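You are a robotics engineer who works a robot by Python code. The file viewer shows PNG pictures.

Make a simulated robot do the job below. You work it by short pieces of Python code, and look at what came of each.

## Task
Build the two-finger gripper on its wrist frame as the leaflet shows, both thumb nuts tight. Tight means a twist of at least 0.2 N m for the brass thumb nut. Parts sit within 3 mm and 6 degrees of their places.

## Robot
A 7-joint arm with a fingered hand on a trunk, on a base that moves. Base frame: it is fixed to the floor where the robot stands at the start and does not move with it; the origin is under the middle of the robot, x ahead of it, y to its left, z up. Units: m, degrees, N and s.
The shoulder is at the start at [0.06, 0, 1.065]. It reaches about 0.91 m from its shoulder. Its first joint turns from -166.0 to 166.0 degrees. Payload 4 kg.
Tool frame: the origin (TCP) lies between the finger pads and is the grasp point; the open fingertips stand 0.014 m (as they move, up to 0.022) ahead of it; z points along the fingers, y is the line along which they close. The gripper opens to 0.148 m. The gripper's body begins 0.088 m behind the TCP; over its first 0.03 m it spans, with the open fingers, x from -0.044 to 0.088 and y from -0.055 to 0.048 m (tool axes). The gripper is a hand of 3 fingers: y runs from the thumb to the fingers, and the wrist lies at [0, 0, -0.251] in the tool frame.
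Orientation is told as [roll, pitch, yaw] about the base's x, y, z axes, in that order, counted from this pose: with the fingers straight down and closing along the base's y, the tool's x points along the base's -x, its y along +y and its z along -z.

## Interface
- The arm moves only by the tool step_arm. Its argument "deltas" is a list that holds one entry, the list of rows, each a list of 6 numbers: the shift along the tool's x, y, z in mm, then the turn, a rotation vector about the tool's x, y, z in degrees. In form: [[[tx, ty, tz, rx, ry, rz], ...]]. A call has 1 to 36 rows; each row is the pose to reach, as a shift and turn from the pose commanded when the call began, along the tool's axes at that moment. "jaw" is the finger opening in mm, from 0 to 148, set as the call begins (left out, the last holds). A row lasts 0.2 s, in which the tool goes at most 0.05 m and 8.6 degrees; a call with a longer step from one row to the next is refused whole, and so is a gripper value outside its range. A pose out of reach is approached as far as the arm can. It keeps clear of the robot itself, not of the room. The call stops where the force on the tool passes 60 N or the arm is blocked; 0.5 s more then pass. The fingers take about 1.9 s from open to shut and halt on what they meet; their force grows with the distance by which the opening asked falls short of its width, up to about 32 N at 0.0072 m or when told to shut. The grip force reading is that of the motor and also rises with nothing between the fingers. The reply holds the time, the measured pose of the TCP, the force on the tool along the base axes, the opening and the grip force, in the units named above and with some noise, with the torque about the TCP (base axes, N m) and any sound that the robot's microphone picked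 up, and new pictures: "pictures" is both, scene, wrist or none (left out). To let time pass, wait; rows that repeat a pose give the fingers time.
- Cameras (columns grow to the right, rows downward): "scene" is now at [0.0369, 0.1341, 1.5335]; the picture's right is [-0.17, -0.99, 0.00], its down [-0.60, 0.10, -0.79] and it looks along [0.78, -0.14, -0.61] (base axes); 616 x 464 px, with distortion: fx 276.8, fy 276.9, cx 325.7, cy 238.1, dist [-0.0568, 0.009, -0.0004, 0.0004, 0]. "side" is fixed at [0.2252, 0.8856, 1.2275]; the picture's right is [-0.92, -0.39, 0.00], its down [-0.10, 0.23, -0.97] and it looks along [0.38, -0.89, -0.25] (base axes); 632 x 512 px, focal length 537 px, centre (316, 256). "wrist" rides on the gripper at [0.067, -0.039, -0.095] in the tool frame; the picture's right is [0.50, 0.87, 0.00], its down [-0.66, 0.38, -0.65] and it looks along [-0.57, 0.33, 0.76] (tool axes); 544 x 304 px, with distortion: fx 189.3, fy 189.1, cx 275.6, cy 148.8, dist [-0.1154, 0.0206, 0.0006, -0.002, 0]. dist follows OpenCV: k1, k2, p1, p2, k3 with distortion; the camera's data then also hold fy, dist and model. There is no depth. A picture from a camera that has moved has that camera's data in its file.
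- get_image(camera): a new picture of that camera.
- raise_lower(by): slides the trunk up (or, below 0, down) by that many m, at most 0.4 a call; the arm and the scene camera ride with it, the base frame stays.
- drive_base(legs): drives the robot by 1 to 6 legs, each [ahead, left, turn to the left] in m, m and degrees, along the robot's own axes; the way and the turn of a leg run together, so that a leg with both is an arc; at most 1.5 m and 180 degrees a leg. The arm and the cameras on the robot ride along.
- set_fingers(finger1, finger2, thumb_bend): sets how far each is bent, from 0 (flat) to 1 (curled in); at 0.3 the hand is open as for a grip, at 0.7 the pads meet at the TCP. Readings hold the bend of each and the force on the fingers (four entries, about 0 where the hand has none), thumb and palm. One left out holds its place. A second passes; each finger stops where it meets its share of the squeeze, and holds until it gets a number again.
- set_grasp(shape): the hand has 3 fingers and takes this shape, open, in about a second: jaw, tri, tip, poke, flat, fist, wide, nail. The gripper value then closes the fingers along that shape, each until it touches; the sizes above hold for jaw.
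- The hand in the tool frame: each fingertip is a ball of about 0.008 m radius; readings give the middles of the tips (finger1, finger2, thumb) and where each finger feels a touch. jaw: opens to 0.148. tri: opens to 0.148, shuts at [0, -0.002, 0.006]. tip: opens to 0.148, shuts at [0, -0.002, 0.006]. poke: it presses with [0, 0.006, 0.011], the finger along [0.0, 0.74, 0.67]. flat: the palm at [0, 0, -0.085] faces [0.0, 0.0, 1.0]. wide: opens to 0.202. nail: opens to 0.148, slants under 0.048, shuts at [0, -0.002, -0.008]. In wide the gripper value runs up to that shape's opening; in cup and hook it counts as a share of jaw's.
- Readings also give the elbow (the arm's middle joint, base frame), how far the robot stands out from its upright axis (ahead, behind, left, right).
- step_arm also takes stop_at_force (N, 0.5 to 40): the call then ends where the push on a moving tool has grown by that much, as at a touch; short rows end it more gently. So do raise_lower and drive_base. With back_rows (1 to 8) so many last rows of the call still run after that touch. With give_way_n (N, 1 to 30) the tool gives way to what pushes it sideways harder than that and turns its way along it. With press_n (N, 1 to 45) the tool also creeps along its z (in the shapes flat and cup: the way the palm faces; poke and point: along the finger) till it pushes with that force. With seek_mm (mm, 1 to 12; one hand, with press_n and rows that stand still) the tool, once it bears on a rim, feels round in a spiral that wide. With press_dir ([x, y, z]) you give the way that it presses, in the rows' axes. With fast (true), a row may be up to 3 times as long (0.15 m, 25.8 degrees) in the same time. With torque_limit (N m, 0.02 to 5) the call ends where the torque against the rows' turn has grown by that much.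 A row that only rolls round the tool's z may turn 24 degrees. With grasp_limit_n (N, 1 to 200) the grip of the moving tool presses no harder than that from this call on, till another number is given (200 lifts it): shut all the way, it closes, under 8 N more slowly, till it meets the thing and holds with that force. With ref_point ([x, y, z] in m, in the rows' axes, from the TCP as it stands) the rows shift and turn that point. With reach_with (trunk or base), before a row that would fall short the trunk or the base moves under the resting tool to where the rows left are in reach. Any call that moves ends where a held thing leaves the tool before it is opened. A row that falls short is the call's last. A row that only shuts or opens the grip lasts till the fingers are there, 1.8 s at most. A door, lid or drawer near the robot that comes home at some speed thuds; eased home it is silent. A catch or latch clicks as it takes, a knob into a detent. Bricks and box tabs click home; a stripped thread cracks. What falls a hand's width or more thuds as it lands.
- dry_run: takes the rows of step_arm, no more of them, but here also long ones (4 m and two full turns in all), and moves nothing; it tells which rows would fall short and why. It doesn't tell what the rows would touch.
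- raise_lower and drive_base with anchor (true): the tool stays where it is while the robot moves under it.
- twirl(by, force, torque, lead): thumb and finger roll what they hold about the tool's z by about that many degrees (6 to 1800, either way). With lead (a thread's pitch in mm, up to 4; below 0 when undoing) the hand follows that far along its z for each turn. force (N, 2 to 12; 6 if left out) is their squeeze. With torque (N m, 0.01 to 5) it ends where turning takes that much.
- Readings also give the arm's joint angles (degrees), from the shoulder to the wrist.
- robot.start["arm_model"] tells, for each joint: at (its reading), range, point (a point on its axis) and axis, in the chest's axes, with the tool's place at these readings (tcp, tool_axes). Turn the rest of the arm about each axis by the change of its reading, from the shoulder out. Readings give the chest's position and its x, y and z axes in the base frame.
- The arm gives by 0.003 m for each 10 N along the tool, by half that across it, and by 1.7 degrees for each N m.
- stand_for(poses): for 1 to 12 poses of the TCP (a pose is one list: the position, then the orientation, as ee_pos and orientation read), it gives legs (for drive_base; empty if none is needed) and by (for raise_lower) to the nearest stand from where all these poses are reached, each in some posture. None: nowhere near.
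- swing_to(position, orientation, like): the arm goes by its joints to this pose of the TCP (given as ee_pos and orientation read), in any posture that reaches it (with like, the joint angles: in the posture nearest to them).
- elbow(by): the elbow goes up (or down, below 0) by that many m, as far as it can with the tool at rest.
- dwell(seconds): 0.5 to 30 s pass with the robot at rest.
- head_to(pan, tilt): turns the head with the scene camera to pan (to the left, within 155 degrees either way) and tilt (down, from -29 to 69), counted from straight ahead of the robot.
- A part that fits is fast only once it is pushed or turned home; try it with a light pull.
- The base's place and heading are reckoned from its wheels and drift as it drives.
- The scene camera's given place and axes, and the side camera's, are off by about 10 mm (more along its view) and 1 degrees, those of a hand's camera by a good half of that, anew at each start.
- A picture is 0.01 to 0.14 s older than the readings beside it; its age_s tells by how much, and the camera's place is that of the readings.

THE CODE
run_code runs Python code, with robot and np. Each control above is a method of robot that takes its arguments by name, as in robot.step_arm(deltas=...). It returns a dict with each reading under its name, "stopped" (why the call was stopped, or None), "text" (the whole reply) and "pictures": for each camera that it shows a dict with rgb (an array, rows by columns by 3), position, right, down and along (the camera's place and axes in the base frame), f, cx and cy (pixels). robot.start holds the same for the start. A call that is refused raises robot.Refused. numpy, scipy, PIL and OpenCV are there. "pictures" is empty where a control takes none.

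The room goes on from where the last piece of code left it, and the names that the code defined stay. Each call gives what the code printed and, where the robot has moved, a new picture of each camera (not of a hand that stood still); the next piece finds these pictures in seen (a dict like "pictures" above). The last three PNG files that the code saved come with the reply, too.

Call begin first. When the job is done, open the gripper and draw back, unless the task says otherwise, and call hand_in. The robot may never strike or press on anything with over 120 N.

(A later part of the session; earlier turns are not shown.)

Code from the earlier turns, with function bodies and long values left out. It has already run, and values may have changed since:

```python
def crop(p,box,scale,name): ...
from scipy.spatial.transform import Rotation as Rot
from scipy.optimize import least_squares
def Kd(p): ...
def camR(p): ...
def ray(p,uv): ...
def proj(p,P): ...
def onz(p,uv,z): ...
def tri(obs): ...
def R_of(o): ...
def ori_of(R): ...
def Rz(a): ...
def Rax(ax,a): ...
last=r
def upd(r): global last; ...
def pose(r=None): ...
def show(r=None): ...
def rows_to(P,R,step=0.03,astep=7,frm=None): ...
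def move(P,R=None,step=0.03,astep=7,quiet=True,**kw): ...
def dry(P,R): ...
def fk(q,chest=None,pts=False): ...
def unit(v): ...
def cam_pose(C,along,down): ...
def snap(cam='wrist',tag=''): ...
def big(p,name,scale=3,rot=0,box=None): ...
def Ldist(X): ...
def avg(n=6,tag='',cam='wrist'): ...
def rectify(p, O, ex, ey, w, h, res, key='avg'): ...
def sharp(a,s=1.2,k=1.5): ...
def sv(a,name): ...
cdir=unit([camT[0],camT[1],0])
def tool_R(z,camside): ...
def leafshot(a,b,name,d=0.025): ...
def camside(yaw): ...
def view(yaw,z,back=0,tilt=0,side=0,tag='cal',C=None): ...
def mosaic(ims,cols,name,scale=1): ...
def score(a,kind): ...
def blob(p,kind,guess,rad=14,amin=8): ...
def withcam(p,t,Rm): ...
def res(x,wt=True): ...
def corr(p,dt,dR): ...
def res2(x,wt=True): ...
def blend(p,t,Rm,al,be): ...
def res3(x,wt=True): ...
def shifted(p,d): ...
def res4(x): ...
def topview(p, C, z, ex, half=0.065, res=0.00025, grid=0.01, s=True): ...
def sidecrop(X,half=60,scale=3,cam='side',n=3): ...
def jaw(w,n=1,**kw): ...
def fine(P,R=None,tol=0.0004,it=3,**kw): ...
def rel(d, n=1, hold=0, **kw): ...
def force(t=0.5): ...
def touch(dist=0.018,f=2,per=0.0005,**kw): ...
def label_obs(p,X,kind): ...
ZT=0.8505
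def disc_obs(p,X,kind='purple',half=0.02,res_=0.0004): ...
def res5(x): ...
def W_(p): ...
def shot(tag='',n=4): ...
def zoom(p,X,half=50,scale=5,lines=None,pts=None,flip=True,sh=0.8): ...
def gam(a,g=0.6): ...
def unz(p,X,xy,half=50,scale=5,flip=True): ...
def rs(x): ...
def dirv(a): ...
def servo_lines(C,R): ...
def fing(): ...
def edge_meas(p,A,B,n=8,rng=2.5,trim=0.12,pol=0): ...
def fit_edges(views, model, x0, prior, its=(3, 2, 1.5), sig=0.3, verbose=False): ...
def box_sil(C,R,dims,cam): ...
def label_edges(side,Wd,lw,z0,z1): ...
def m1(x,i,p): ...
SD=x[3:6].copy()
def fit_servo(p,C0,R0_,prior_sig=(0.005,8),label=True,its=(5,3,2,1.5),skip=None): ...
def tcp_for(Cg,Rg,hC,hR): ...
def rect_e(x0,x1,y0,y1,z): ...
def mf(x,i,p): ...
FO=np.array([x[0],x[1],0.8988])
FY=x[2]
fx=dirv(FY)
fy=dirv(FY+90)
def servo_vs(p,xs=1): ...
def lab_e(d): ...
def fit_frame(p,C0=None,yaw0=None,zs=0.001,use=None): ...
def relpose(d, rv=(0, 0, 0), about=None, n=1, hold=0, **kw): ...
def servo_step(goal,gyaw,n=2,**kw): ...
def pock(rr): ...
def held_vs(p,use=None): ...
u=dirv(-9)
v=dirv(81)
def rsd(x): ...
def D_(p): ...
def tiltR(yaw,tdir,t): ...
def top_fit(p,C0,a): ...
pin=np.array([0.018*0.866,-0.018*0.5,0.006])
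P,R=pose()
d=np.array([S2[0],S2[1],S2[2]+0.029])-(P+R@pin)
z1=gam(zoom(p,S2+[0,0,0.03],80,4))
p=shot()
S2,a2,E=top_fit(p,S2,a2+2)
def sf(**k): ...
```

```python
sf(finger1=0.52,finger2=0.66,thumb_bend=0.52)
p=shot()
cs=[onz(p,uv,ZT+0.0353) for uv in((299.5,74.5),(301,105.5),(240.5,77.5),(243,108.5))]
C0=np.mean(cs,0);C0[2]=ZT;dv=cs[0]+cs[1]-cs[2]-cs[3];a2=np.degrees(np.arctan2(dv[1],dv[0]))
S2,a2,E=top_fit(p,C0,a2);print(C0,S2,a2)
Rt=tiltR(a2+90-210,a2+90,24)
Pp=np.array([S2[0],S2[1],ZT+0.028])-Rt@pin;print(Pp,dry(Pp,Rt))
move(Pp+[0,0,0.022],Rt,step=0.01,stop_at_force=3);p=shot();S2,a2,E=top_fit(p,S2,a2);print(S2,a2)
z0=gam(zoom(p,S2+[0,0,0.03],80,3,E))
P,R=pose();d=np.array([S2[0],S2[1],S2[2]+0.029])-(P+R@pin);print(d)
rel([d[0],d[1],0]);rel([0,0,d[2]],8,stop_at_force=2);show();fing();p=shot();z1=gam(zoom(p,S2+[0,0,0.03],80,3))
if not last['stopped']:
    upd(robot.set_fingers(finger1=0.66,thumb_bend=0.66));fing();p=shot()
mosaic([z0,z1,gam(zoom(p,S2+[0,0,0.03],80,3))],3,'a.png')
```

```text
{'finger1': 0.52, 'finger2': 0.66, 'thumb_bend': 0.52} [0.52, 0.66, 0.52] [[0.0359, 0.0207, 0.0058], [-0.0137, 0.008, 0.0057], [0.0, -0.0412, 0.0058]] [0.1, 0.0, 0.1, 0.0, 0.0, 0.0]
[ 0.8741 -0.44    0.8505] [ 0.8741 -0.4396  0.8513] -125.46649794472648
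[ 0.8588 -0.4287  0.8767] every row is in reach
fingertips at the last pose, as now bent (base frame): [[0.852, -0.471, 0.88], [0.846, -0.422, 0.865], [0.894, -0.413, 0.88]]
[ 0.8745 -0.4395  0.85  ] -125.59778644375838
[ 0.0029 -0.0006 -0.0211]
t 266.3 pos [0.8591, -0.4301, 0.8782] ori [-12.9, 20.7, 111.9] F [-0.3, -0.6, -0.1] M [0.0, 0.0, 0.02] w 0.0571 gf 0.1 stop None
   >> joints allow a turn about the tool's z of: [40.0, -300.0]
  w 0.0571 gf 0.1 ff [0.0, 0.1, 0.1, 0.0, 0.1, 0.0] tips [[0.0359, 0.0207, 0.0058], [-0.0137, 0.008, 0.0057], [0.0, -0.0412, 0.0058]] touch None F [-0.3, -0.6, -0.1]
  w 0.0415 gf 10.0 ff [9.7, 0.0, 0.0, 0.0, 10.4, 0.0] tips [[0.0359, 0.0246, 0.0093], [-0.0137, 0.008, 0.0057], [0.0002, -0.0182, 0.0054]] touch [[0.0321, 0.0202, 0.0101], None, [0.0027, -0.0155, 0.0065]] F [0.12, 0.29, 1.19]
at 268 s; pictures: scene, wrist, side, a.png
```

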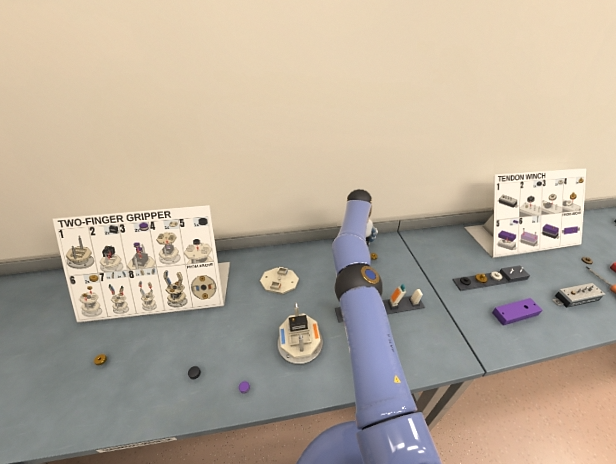

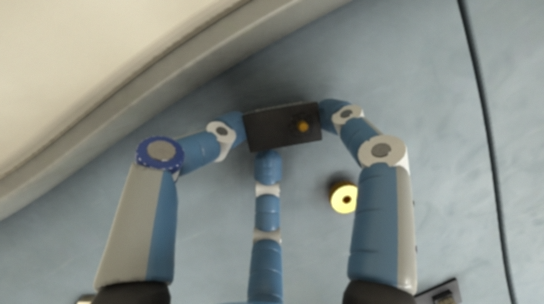

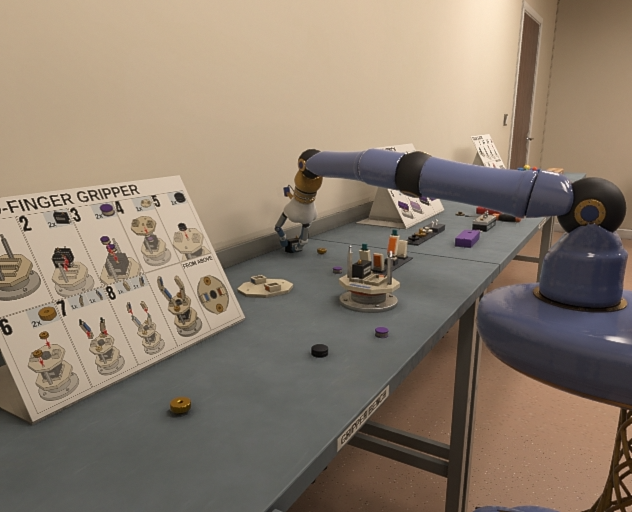

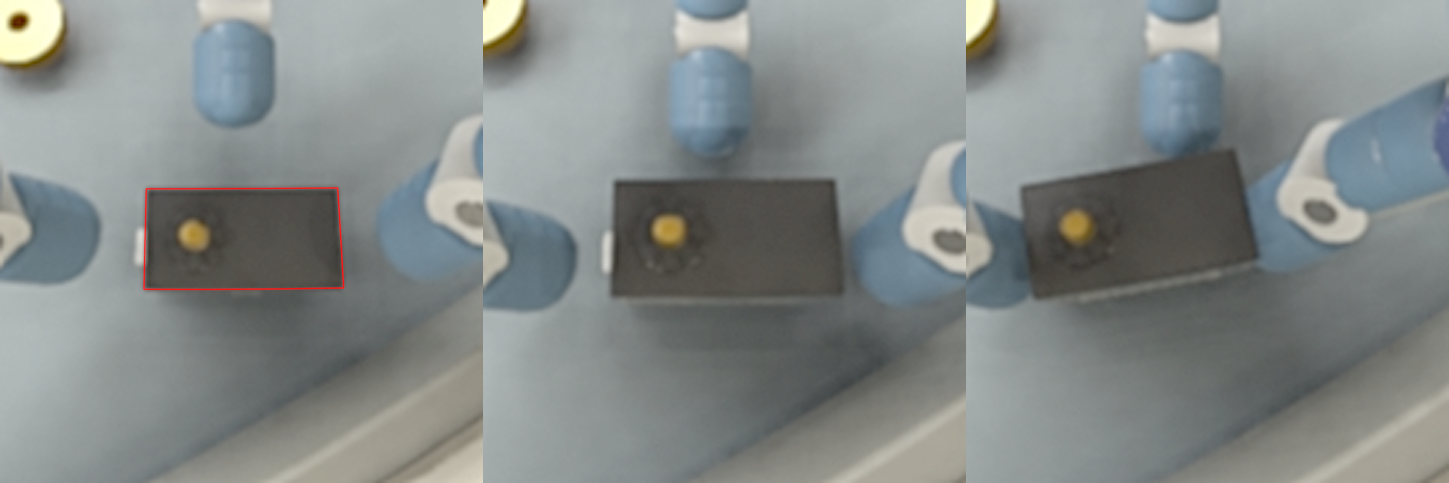

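```python
rel([0,0,0.012]-0.004*u,5);fing()
rel([0,0,0.04]-0.03*u,5);print(force());fing()
P,R=pose();zrel=0.8782
T=0.48*u-0.31*v
move([P[0]-0.06,P[1]+0.01,1.03],R,step=0.02);fing()
R2=Rz(5)@R
print(dry([T[0]-0.015,T[1]+0.008,1.03],R2))
move([T[0]-0.015,T[1]+0.008,1.03],R2,step=0.02);fing()
print(dry([T[0]-0.015,T[1]+0.008,0.88],R2))
move([T[0]-0.015,T[1]+0.008,0.90],R2,step=0.015,quiet=False);fing();print(last['joint angles'],last['elbow'])
p=shot();P,R=pose();H0=P+R@pin
mosaic([gam(zoom(p,H0,60,5)),gam(zoom(D_(avg(4,cam='side')),H0,27,11,sh=0))],2,'a.png')
```

```text
w 0.0416 gf 11.3 ff [10.5, 0.6, 0.0, 0.0, 10.6, 0.1] tips [[0.0385, 0.027, 0.0108], [-0.0132, 0.008, 0.006], [0.0, -0.0139, 0.0045]] touch [[0.0357, 0.0225, 0.0099], [-0.0086, 0.0035, 0.0091], [0.0044, -0.0102, 0.0057]] F [-0.1, -0.7, -0.2]
[-0.59  0.16 -0.22]
  w 0.0416 gf 10.1 ff [10.5, 0.7, 0.0, 0.0, 10.5, 0.1] tips [[0.0385, 0.027, 0.0108], [-0.0132, 0.008, 0.006], [0.0, -0.0139, 0.0045]] touch [[0.035, 0.0241, 0.01], [-0.0089, 0.0031, 0.0077], [0.004, -0.0103, 0.0051]] F [-0.59, 0.16, -0.22]
  w 0.0416 gf 11.0 ff [10.5, 0.5, 0.0, 0.0, 10.7, 0.0] tips [[0.0385, 0.027, 0.0108], [-0.0132, 0.008, 0.006], [-0.0007, -0.0139, 0.0022]] touch [[0.0352, 0.0247, 0.01], [-0.0092, 0.0032, 0.0075], [0.0042, -0.0096, 0.0045]] F [0.2, -0.7, -0.4]
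every row is in reach
fingertips at the last pose, as now bent (base frame): [[0.407, -0.42, 1.029], [0.4, -0.366, 1.02], [0.423, -0.365, 1.032]]
  w 0.0417 gf 11.0 ff [10.6, 0.5, 0.0, 0.1, 10.5, 0.1] tips [[0.0385, 0.027, 0.0108], [-0.0135, 0.0078, 0.0057], [-0.0007, -0.0139, 0.0022]] touch [[0.0348, 0.0242, 0.0103], [-0.0086, 0.003, 0.0082], [0.0036, -0.0098, 0.0042]] F [0.5, 0.5, -0.3]
would fall short: row 3, 4 (row 3: joint 4 at its end (1 is at the shoulder); short by 0.04 m and 0.0 degrees; the last pose is in reach with the trunk moved by -0.1 m; with reach_with the robot looks for a place from which the rows are in reach)
fingertips at the last pose, as now bent (base frame): [[0.407, -0.421, 0.877], [0.399, -0.368, 0.868], [0.422, -0.367, 0.88]]
t 278.0 pos [0.4105, -0.3732, 0.963] ori [-12.9, 20.3, 117.1] F [-0.6, -0.1, -0.3] M [0.0, 0.02, 0.0] w 0.0415 gf 11.2 stop None
   >> touch: [[0.0353, 0.024, 0.0097], [-0.009, 0.0031, 0.007], [0.0043, -0.0106, 0.0043]]
   >> out of reach, approached as far as the arm can: row 5 (row 5: joint 4 at its end (1 is at the shoulder); short by 0.005 m and 0.0 degrees)
   >> joints allow a turn about the tool's z of: [130.0, -250.0]
  w 0.0415 gf 11.2 ff [10.6, 0.4, 0.0, 0.0, 10.5, 0.0] tips [[0.0388, 0.0264, 0.0115], [-0.0129, 0.0081, 0.0054], [0.0006, -0.0136, 0.0022]] touch [[0.0353, 0.024, 0.0097], [-0.009, 0.0031, 0.007], [0.0043, -0.0106, 0.0043]] F [-0.6, -0.1, -0.3]
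[-74.6, 27.5, -116.5, 146.4, 60.1, 37.4, 55.2] [0.2309, -0.0662, 1.3703]
at 278 s; pictures: scene, wrist, side, a.png
```

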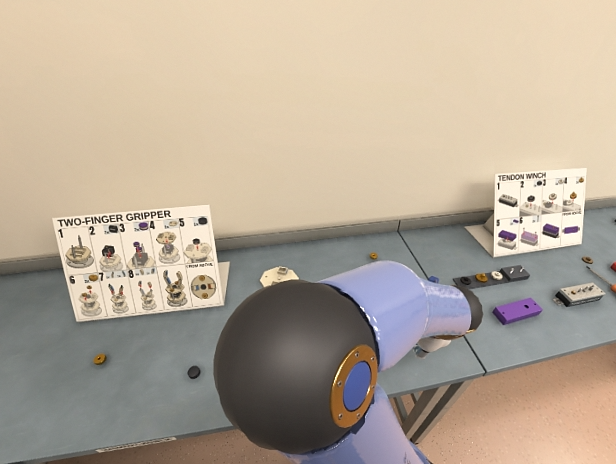

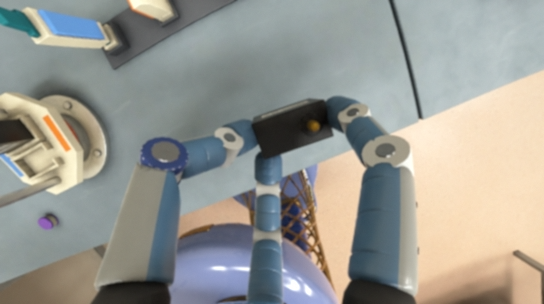

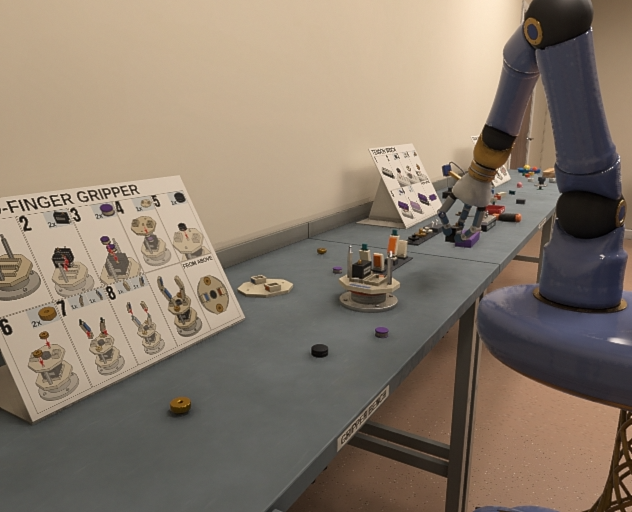

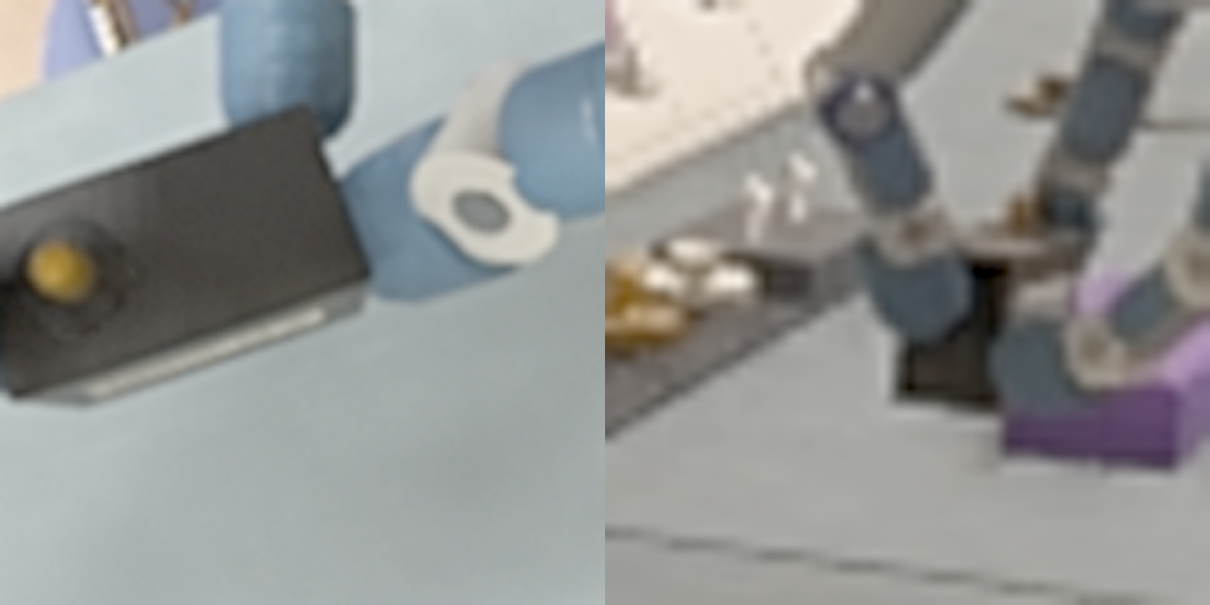

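```python
def pnp(p,pts,C0,R0_,ps=0.01,rs=20):
    def PR(x): return C0+x[:3],Rot.from_rotvec(x[3:],degrees=True).as_matrix()@R0_
    def f(x):
        C,R=PR(x);return np.r_[np.concatenate([(proj(p,C+R@np.array(X))-uv)/0.5 for X,uv in pts]),x[:3]/ps,x[3:]/rs]
    o=least_squares(f,np.zeros(6),x_scale=[.001]*3+[1]*3);return PR(o.x)+(o.cost,)
L2,W2,Hh=SD[0]/2,SD[1]/2,SD[2]
pts=[((-L2,W2,Hh),unz(p,H0,(372,272),60,5)),((-L2,-W2,Hh),unz(p,H0,(308,103),60,5)),((L2,W2,Hh),unz(p,H0,(12,398),60,5)),((L2,W2,0),unz(p,H0,(88,407),60,5)),((-L2,W2,0),unz(p,H0,(362,308),60,5)),((0.011,0,0.0433),unz(p,H0,(57,266),60,5))]
C,Rs,cst=pnp(p,pts,H0-[0,0,0.028],Rz(-105));print(C,Rot.from_matrix(Rs).as_euler('ZYX',degrees=True),cst)
C,Rs,E=fit_servo(p,C,Rs,label=False,its=(2,2,1.5,1.5));print(C,Rot.from_matrix(Rs).as_euler('ZYX',degrees=True))
sv(gam(zoom(p,C+[0,0,0.03],60,6,E)),'a.png')
P,R=p['tcp'];hC=R.T@(C-P);hR=R.T@Rs
def reach(P,R):
    t=dry(P,R)
    if 'every row is in reach' not in t: print('REACH:',t);return False
    return True
def go(P,R=None,**kw):
    if R is None: R=pose()[1]
    if not reach(P,R): raise RuntimeError('not in reach')
    r=move(P,R,**kw)
    if r['stopped']: raise RuntimeError('stopped')
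    return r
T=0.635*u+0.085*v+[0,0,ZT]
Pg,Rg=tcp_for(T,Rz(-97),hC,hR);print(Pg,ori_of(Rg),Rg[:,2])
print([ (Pg+Rg@np.array(t))[2]-ZT for t in last['fingertips']])
```

```text
[ 0.4142 -0.3914  0.9337] [-101.8587    5.0453    1.1717] 3.078501270739983
n 48 rms px 0.33452545892600133 sd [0.0001 0.0001 0.0003 0.5699 0.2471 0.2572]
[ 0.4147 -0.3923  0.9346] [-101.8508    3.6543    2.3363]
[0.636  0.0049 0.878 ] [ -8.4746  21.6143 123.609 ] [ 0.3244 -0.2219 -0.9195]
[np.float64(0.027576872169279842), np.float64(0.01664924327177264), np.float64(0.02753763457107561)]
at 278 s; pictures: a.png
```

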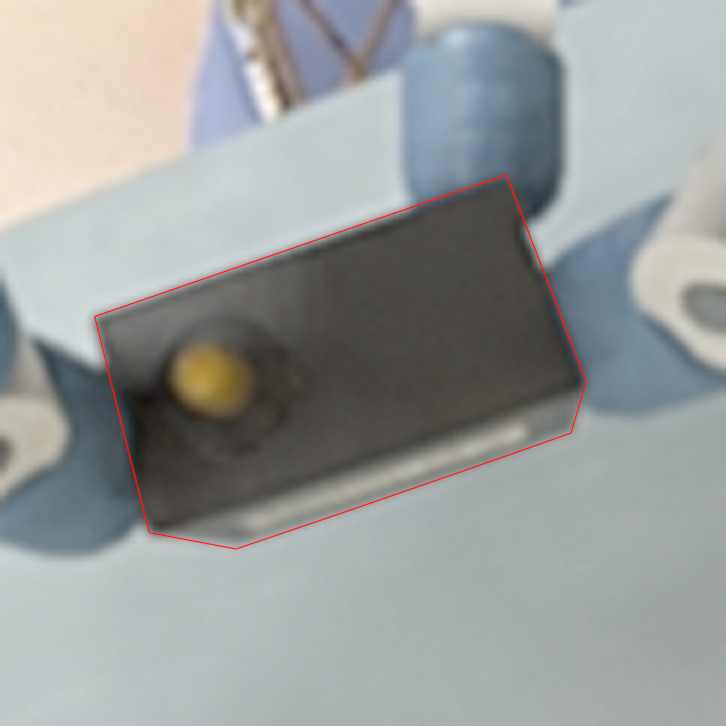

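```python
T=0.62*u+0.11*v+[0,0,ZT]
Pg,Rg=tcp_for(T,Rz(-97),hC,hR)
P,R=pose();go([P[0]+0.03,P[1],1.05],R,step=0.02)
go([0.6,-0.2,1.05],Rg,step=0.02);go([Pg[0],Pg[1],1.05],Rg,step=0.02);fing()
go(Pg+[0,0,0.012],Rg,step=0.015);fing()
r=touch(0.018,2.5,per=0.0006);show();print(force());fing()
if r['stopped']:
    upd(robot.set_fingers(finger1=0.46,finger2=0.62,thumb_bend=0.5));fing()
    p=shot();sv(gam(zoom(p,T+[0,0,0.03],80,4)),'a.png')
```

```text
w 0.0413 gf 10.3 ff [10.6, 0.2, 0.1, 0.1, 10.7, 0.0] tips [[0.0388, 0.0264, 0.0115], [-0.0129, 0.0081, 0.0054], [0.0006, -0.0136, 0.0022]] touch [[0.0359, 0.0236, 0.0097], None, [0.004, -0.0102, 0.0039]] F [-0.2, 0.9, -0.5]
  w 0.0413 gf 11.3 ff [10.7, 0.2, 0.1, 0.0, 10.6, 0.0] tips [[0.0388, 0.0264, 0.0115], [-0.0129, 0.0081, 0.0054], [0.0006, -0.0136, 0.0022]] touch [[0.0356, 0.0239, 0.0096], None, [0.004, -0.0098, 0.0042]] F [-1.1, 0.7, -0.7]
t 292.5 pos [0.6262, 0.031, 0.8778] ori [-8.8, 21.6, 123.8] F [-1.9, 0.4, 1.2] M [-0.05, 0.02, -0.05] w 0.0414 gf 10.6 stop stopped in row 23: the force on the tool changed by as much as was asked; the commanded pose now lies on the row's line, as far along as the tool got
   >> touch: [[0.0353, 0.0242, 0.0107], -, [0.0029, -0.01, 0.0039]]
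   >> joints allow a turn about the tool's z of: [40.0, -360.0]
   >> stopped in row 23: the force on the tool changed by as much as was asked; the commanded pose now lies on the row's line, as far along as the tool got
[-0.08 -0.28  0.73]
  w 0.0417 gf 10.7 ff [10.4, 0.1, 0.1, 0.0, 10.6, 0.0] tips [[0.0388, 0.0264, 0.0115], [-0.0129, 0.0081, 0.0054], [0.0006, -0.0136, 0.0022]] touch [[0.0348, 0.0238, 0.0102], None, [0.0037, -0.009, 0.0043]] F [-0.08, -0.28, 0.73]
  w 0.0725 gf 0.1 ff [0.1, 0.0, 0.1, 0.1, 0.0, 0.0] tips [[0.0492, 0.0282, 0.0067], [-0.0187, 0.0104, 0.0055], [0.0001, -0.0449, 0.0061]] touch None F [-0.14, 0.3, 0.44]
at 294 s; pictures: scene, wrist, side, a.png
```

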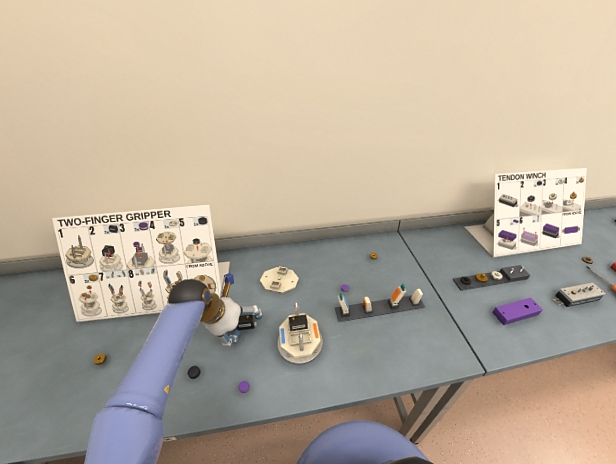

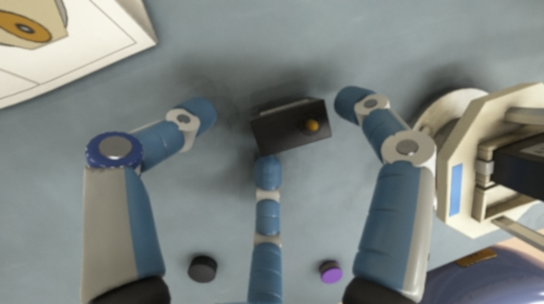

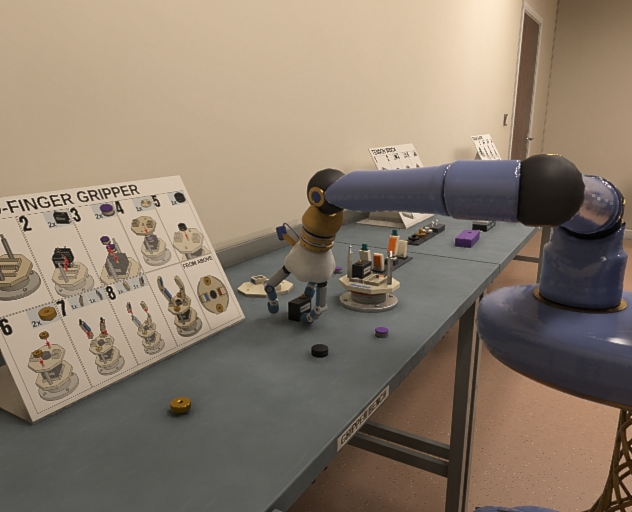

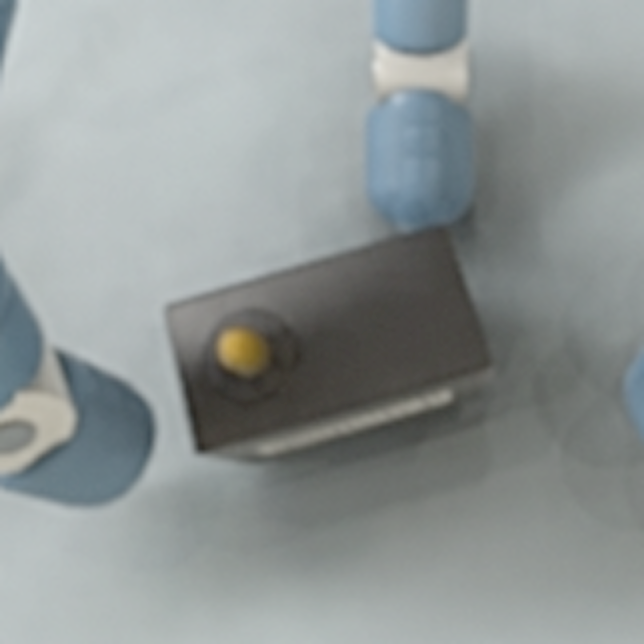

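```python
rel(np.array([0,0,0.06])-0.006*u,5,stop_at_force=3)
upd(robot.set_grasp(shape='jaw'));jaw(76)
print(last['elbow'],last['joint angles'])
upd(robot.elbow(by=0.3));print(last['elbow'],last['joint angles'])
S2=T.copy();a2=-97
G=S2-0.0185*dirv(a2+90);go([G[0],G[1],0.925],[0,0,a2-120]);print(last['elbow'],last['joint angles'])
p=shot();C,Rs,E=fit_servo(p,S2,Rz(a2),prior_sig=(0.005,3));print(C,Rot.from_matrix(Rs).as_euler('ZYX',degrees=True))
sv(gam(zoom(p,C+[0,0,0.03],80,4,E)),'a.png')
```

```text
[0.2194, 0.1324, 1.1657] [-92.5, 72.5, -91.2, 98.4, 64.6, 66.8, 131.7]
[0.2569, 0.013, 1.3162] [-74.4, 36.5, -43.2, 98.3, 4.8, 42.8, 172.2]
[0.3267, -0.0443, 1.3146] [-50.8, 36.4, -27.8, 90.0, 19.2, 58.6, 135.6]
n 61 rms px 0.3666657440159419 sd [0.0001 0.0001 0.0003 0.6415 0.2446 0.3352]
[0.6294 0.0108 0.8535] [-98.6912  -1.2602  -8.3741]
at 303 s; pictures: scene, wrist, side, a.png
```

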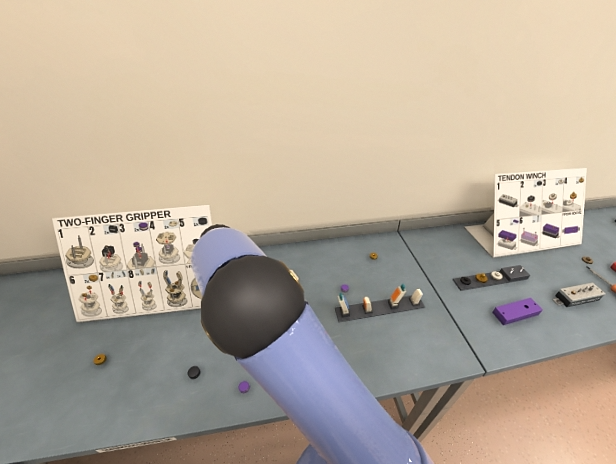

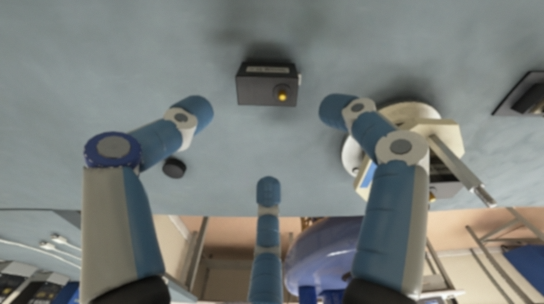

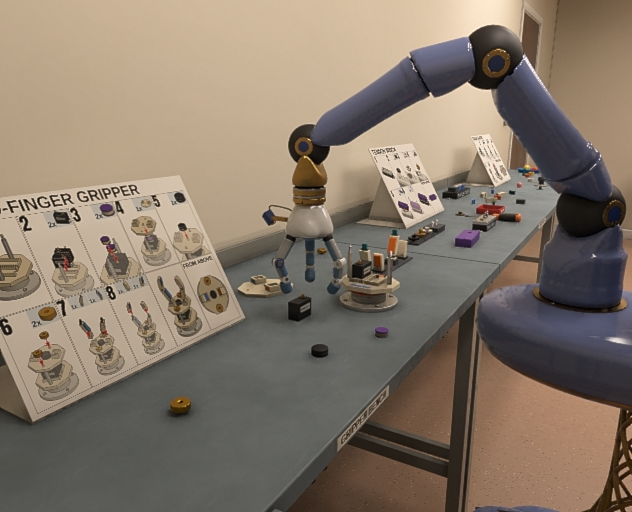

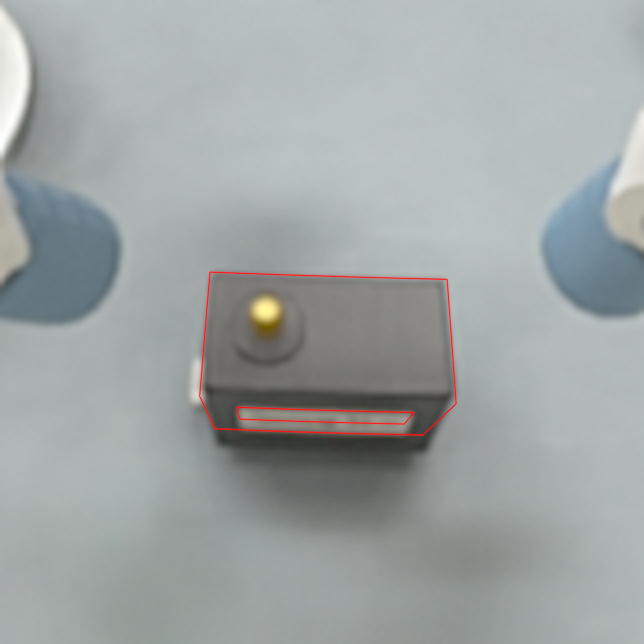

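```python
S2,a2,_=top_fit(p,np.array([0.6325,0.0105,ZT]),-98.5)
C,Rs,E=fit_servo(p,S2,Rz(a2),prior_sig=(0.002,0.5),its=(2,1.5,1.5,1.2));print(S2,C,Rot.from_matrix(Rs).as_euler('ZYX',degrees=True))
z0=gam(zoom(p,C+[0,0,0.03],80,3,E))
S2=C.copy();a2=Rot.from_matrix(Rs).as_euler('ZYX',degrees=True)[0]
G=S2-0.0195*dirv(a2+90);P,R=pose()
relpose([G[0]-P[0],G[1]-P[1],S2[2]+0.0345-P[2]],Rot.from_matrix(R_of([0,0,a2-120])@R.T).as_rotvec(degrees=True),n=6,stop_at_force=3);show()
p=shot();C,Rs,E=fit_servo(p,S2,Rz(a2),prior_sig=(0.002,0.5),its=(3,1.5,1.5,1.2));P,R=pose();print(R.T@(C-P),cdir@(R.T@(C-P)));z1=gam(zoom(p,C+[0,0,0.03],80,3,E))
jaw(60,2,grasp_limit_n=24);jaw(52,3);fing()
upd(robot.set_fingers(finger2=0.52));upd(robot.dwell(seconds=0.5));fing()
p=shot();mosaic([z0,z1,gam(zoom(p,C+[0,0,0.03],80,3))],3,'a.png')
```

```text
n 73 rms px 0.2159012963414702 sd [0.0001 0.0001 0.0003 0.4315 0.2279 0.2521]
[0.633  0.0109 0.8521] [0.6335 0.0106 0.8524] [-98.9871  -0.3458   0.3271]
t 305.0 pos [0.6146, 0.0137, 0.8839] ori [0.0, 0.1, 141.1] F [0.2, 0.1, 0.6] M [-0.05, 0.01, 0.01] w 0.076 gf 0.1 stop None
   >> joints allow a turn about the tool's z of: [60.0, -360.0]
n 80 rms px 0.1986734917674803 sd [0.0001 0.0001 0.0002 0.2727 0.2044 0.2342]
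[ 0.0164 -0.0097  0.0342] 0.019030655284939465
  w 0.0503 gf 1.2 ff [2.4, 0.1, 0.0, 0.1, 2.3, 0.1] tips [[0.0285, 0.0168, 0.0062], [-0.0258, 0.0147, 0.0047], [0.0008, -0.0343, 0.0061]] touch [[0.0269, 0.0115, 0.0055], None, [0.0038, -0.0285, 0.0065]] F [-0.28, 0.2, -0.01]
  w 0.0443 gf 1.6 ff [1.6, 0.0, 0.0, 0.0, 1.8, 0.0] tips [[0.03, 0.0169, 0.0058], [-0.0355, 0.0202, 0.0061], [0.0008, -0.0343, 0.0061]] touch [[0.0263, 0.0127, 0.0059], None, [0.0026, -0.0281, 0.0062]] F [-0.15, 0.01, 0.82]
at 309 s; pictures: scene, wrist, side, a.png
```

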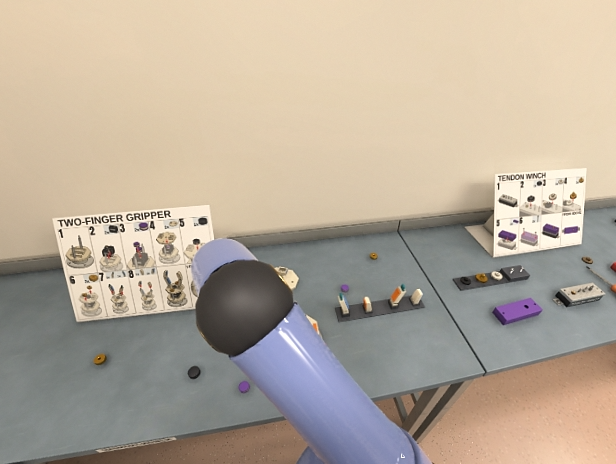

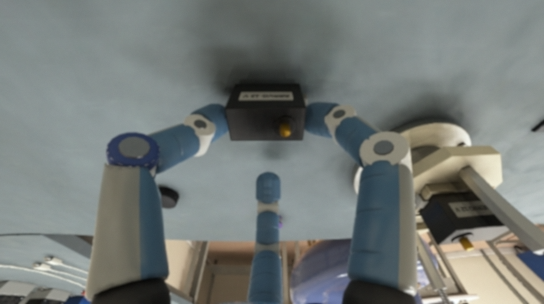

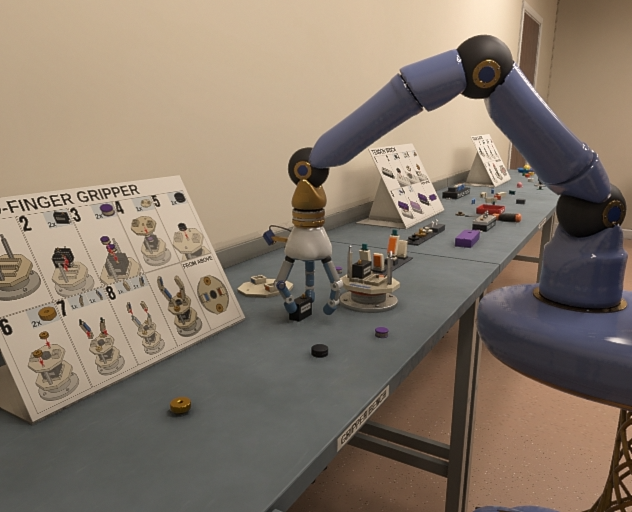

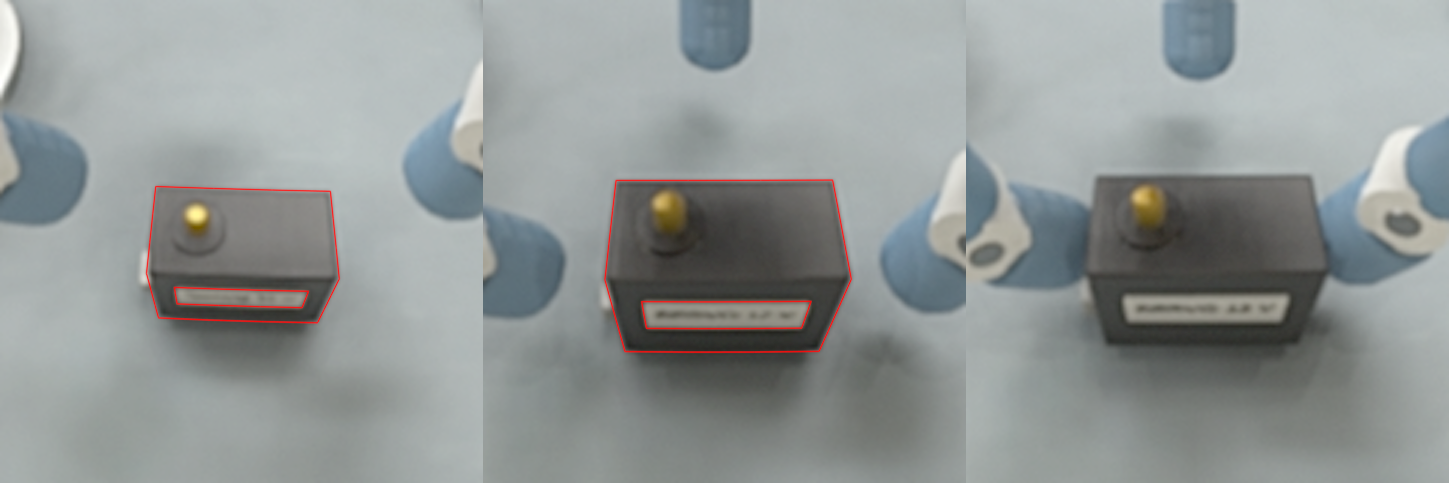

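```python
upd(robot.set_fingers(finger1=0.68,thumb_bend=0.62));upd(robot.dwell(seconds=0.5));fing()
assert min(last['finger forces'][0],last['finger forces'][4])>3
rel([0,0,0.012],4);rel([0,0,0.04],4);print(force());fing()
p=shot();P,R=pose();C,Rs,E=fit_servo(p,P+R@[0.015,-0.006,0.037],Rz(a2),prior_sig=(0.005,3));print(R.T@(C-P),Rot.from_matrix(Rs).as_euler('ZYX',degrees=True))
sv(gam(zoom(p,C+[0,0,0.03],60,5,E)),'a.png')
hC=R.T@(C-P);hR=R.T@Rs
```

```text
w 0.0418 gf 7.2 ff [7.4, 0.1, 0.1, 0.0, 6.7, 0.0] tips [[0.0289, 0.021, 0.0091], [-0.0355, 0.0202, 0.0061], [0.0, -0.0282, 0.0082]] touch [[0.0272, 0.016, 0.0093], None, [0.0032, -0.0225, 0.0075]] F [-0.4, -0.44, 4.86]
[ 0.16 -0.07 -0.22]
  w 0.0423 gf 6.5 ff [6.4, 0.0, 0.0, 0.0, 6.4, 0.1] tips [[0.0302, 0.0206, 0.009], [-0.0355, 0.0202, 0.0061], [-0.0003, -0.0284, 0.0093]] touch [[0.0277, 0.0158, 0.008], None, [0.003, -0.0239, 0.0086]] F [0.16, -0.07, -0.22]
n 80 rms px 0.22560978653263883 sd [0.0001 0.     0.0002 0.2871 0.2164 0.2631]
[ 0.0158 -0.0045  0.0372] [-97.2293   0.2239  -0.1581]
at 313 s; pictures: scene, wrist, side, a.png
```

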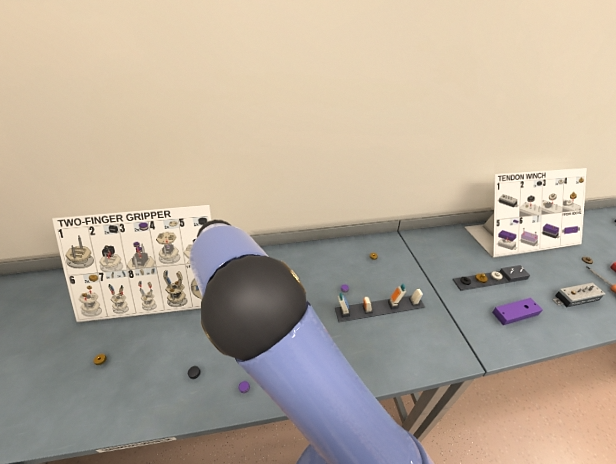

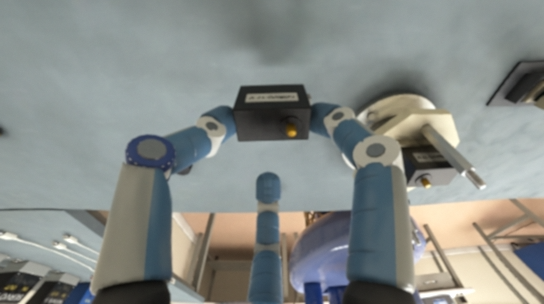

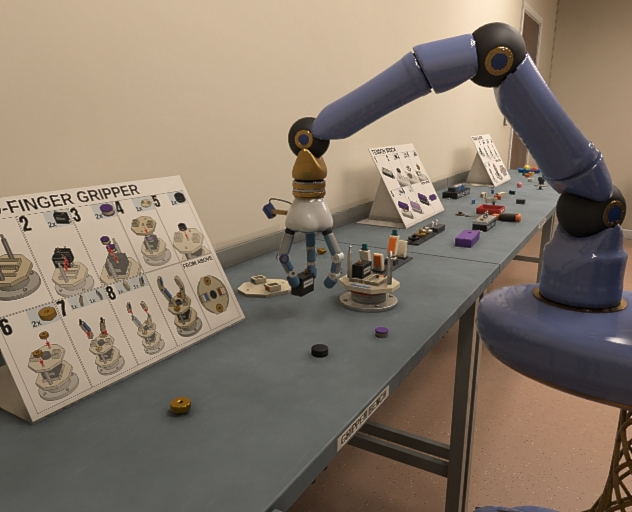

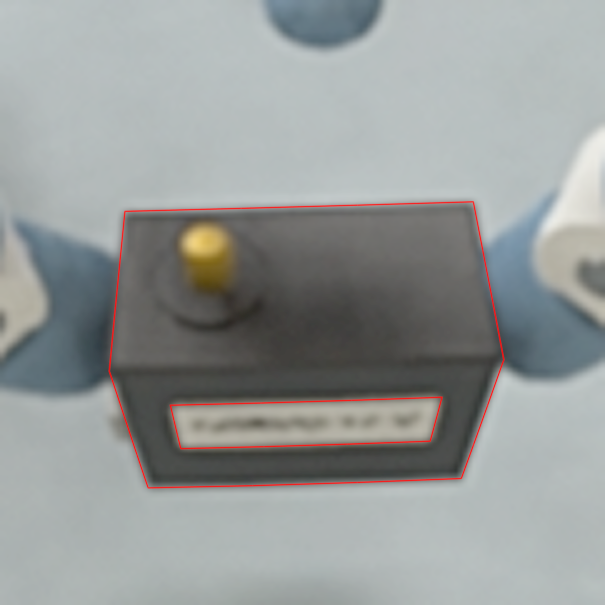

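```python
Pk=FO-0.0166*fx
Pg,Rg=tcp_for(Pk,Rz(FY-90),hC,hR)
P,R=pose();go([P[0],P[1],1.04],R,step=0.02);go([Pg[0],Pg[1],1.035],Rg,step=0.02)
p=shot()
def relocate(p,rad=14):
    global FO,FY,fx,fy
    b=blob(p,'blue',proj(p,FO+0.042*fy),rad);o_=blob(p,'orange',proj(p,FO-0.042*fy),rad)
    B=onz(p,b,FO[2]);O=onz(p,o_,FO[2]);C0=(B+O)/2;y0=np.degrees(np.arctan2((B-O)[1],(B-O)[0]))-90
    Cf,yf,E=fit_frame(p,C0,y0);print('frame moved by',(Cf-FO)*1000,yf-FY)
    FO=np.array([Cf[0],Cf[1],0.8988]);FY=yf;fx=dirv(FY);fy=dirv(FY+90);return E
E=relocate(p);sv(zoom(p,FO+[0,0,0.02],80,5,E),'a.png')
```

```text
frame moved by [ 0.482   2.5843 -0.9458] 0.08282419800560437
at 318 s; pictures: scene, wrist, side, a.png
```

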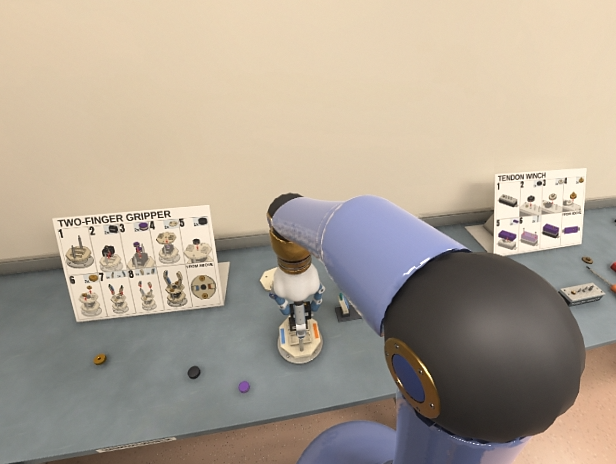

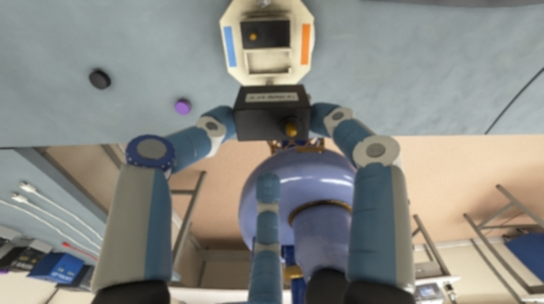

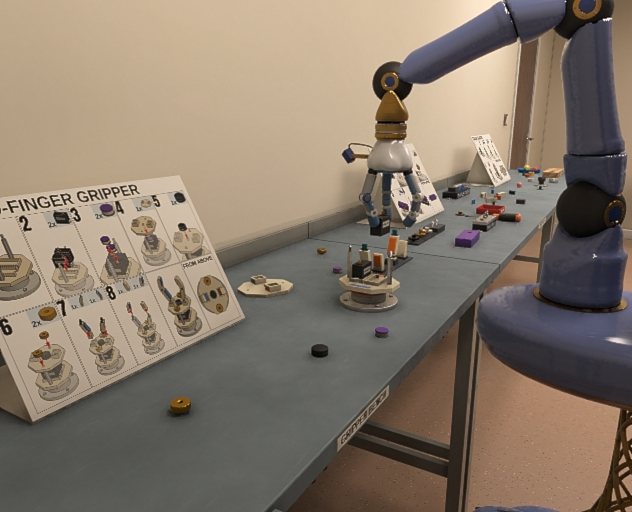

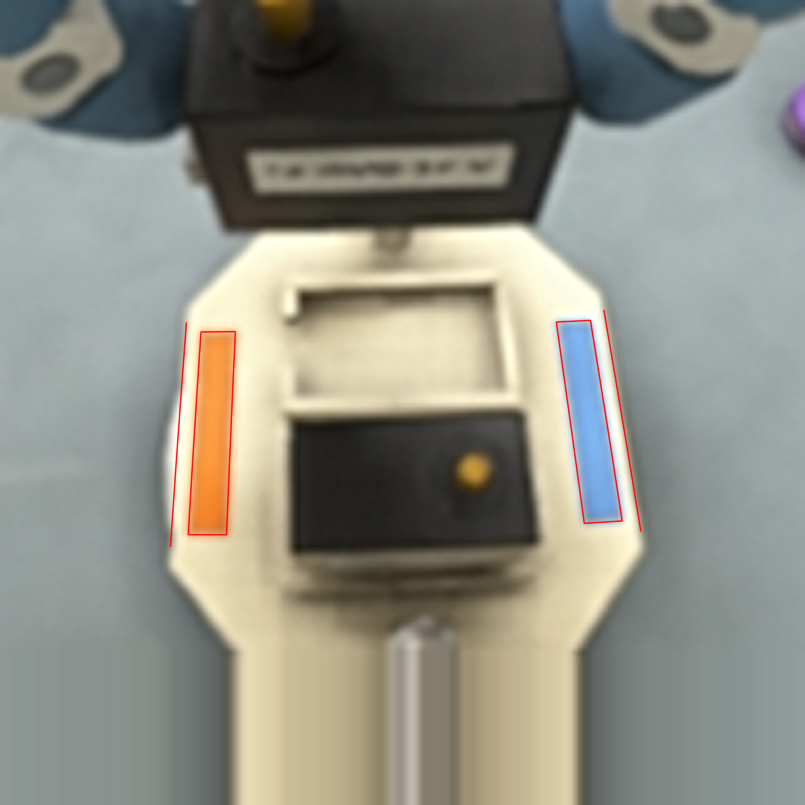

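```python
US=[0,1,2,4,5,6,8,9]
def held_step(goal,gyaw,use=None,n=2,rot=True,**kw):
    p=shot();r_,Cf,yf,E=held_vs(p,use);P,R=p['tcp']
    d=Rz(yf)@(np.array(goal)-r_)
    rv=Rot.from_matrix(Rz(yf+gyaw)@(R@hR).T).as_rotvec(degrees=True) if rot else np.zeros(3)
    relpose(d,rv,about=P+R@hC,n=n,**kw)
    if last['stopped']: show()
held_step([-0.0168,0,0.05],-90,US,n=8,stop_at_force=2)
held_step([-0.0168,0,0.022],-90,US,n=8,stop_at_force=2)
p=shot();P,R=pose();C,Rs,E=fit_servo(p,P+R@hC,R@hR,its=(2,2,1.5,1.5));print(hC,R.T@(C-P))
held_step([-0.0168,0,0.0105],-90,US,n=6,stop_at_force=2)
held_step([-0.0168,0,0.010],-90,US,n=1,rot=False)
p=shot();r_,Cf,yf,E=held_vs(p,US);sv(zoom(p,FO+[0,0,0.02],80,5,E),'a.png');print(force())
```

```text
held in frame [-18.51  -4.92  99.25] [-89.82  -0.08  -0.23]
held in frame [-15.62  -1.    50.61] [-90.13   0.07   0.1 ]
n 78 rms px 0.2357189973095562 sd [0.0001 0.     0.0002 0.2946 0.2266 0.2776]
[ 0.0158 -0.0045  0.0372] [ 0.0157 -0.0044  0.0372]
held in frame [-17.48   0.28  22.42] [-90.24   0.07   0.1 ]
held in frame [-16.01   0.11  10.98] [-90.26   0.07   0.1 ]
held in frame [-17.61   0.69   9.4 ] [-90.18   0.07   0.1 ]
[-0.03 -0.29 -0.3 ]
at 325 s; pictures: scene, wrist, side, a.png
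```

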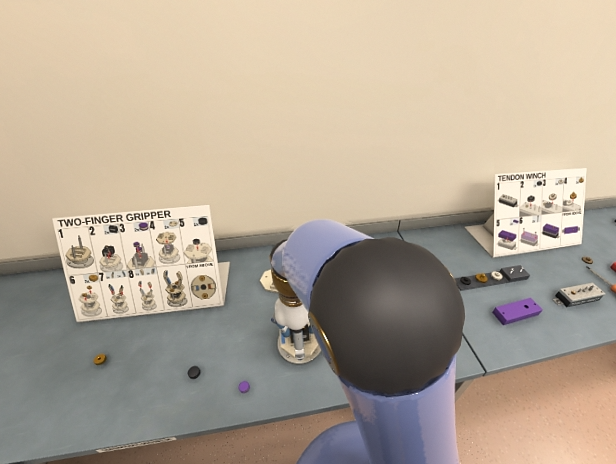

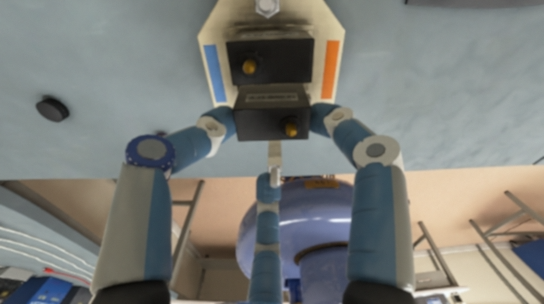

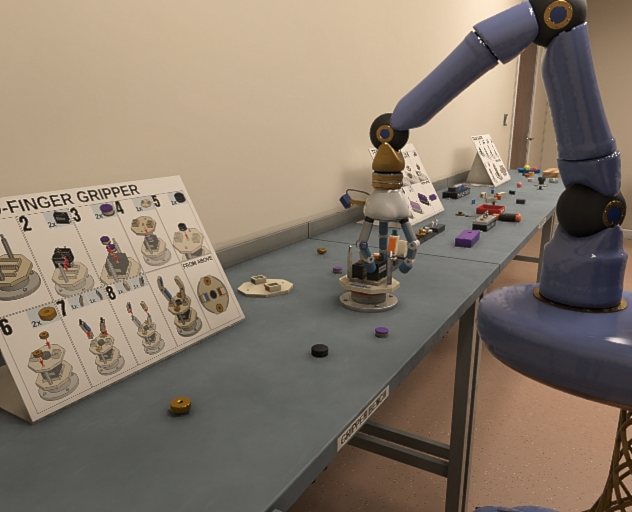

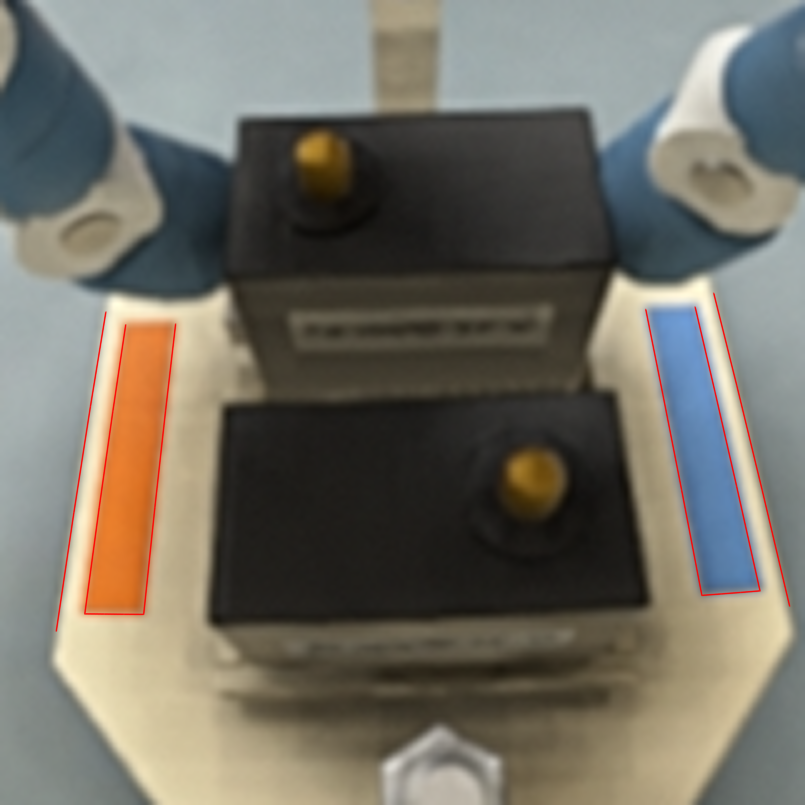

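```python
rel(0.0004*fx-0.0005*fy);p=shot();held_vs(p,US)
r=touch(0.005,2.0,per=0.0004);show();p=shot();r_,Cf,yf,E=held_vs(p,US);print(force());fing()
if r_[2]<0.006:
    r=touch(0.010,6.0,per=0.0004);show();p=shot();r_,Cf,yf,E=held_vs(p,US);print(force());fing()
P,R=pose();C,Rs,E2=fit_servo(p,P+R@hC,R@hR,its=(2,2,1.5,1.5),skip=lambda A,B:A[2]==0 and B[2]==0);print(Rz(yf).T@(C-Cf)*1000,Rot.from_matrix(Rz(yf).T@Rs).as_euler('ZYX',degrees=True))
sv(zoom(p,FO+[0,0,0.02],80,5,E+E2),'a.png')
```

```text
held in frame [-17.33   0.69   9.33] [-90.24   0.07   0.1 ]
t 328.3 pos [0.5067, -0.1114, 0.941] ori [0.0, 0.4, 141.0] F [0.0, 0.6, -1.0] M [-0.02, 0.01, 0.03] w 0.0423 gf 6.9 stop None
   >> touch: [[0.0266, 0.0157, 0.0085], -, [0.0025, -0.0241, 0.0092]]
   >> joints allow a turn about the tool's z of: [90.0, -320.0]
held in frame [-15.44  -0.17   4.43] [-90.16   0.07   0.1 ]
[-0.34  0.1  -0.28]
  w 0.0423 gf 6.5 ff [6.5, 0.0, 0.1, 0.1, 6.4, 0.0] tips [[0.0302, 0.0206, 0.009], [-0.0355, 0.0202, 0.0061], [-0.0003, -0.0284, 0.0093]] touch [[0.0275, 0.0156, 0.0094], None, [0.0038, -0.024, 0.0082]] F [-0.34, 0.1, -0.28]
t 332.4 pos [0.5049, -0.1135, 0.935] ori [0.0, 0.5, 141.0] F [0.1, -0.2, 3.1] M [-0.03, 0.0, 0.05] w 0.0419 gf 6.8 stop stopped in row 15: the force on the tool changed by as much as was asked; the commanded pose now lies on the row's line, as far along as the tool got
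   >> touch: [[0.0263, 0.016, 0.009], -, [0.0034, -0.024, 0.0085]]
   >> joints allow a turn about the tool's z of: [90.0, -320.0]
   >> stopped in row 15: the force on the tool changed by as much as was asked; the commanded pose now lies on the row's line, as far along as the tool got
held in frame [-16.63  -0.46   0.13] [-90.23   0.02   0.18]
[-0.93 -0.08  2.1 ]
  w 0.0419 gf 6.7 ff [7.1, 0.1, 0.0, 0.0, 6.9, 0.0] tips [[0.0293, 0.02, 0.0096], [-0.0355, 0.0202, 0.0061], [0.0002, -0.0289, 0.0089]] touch [[0.0267, 0.0163, 0.0092], None, [0.0027, -0.0244, 0.0093]] F [-0.93, -0.08, 2.1]
n 66 rms px 0.3798225239791181 sd [0.0001 0.0001 0.0002 0.655  0.4887 0.4279]
[-16.2489  -0.4941   0.6257] [-89.5182  -0.7251   0.4522]
at 333 s; pictures: scene, wrist, side, a.png
```

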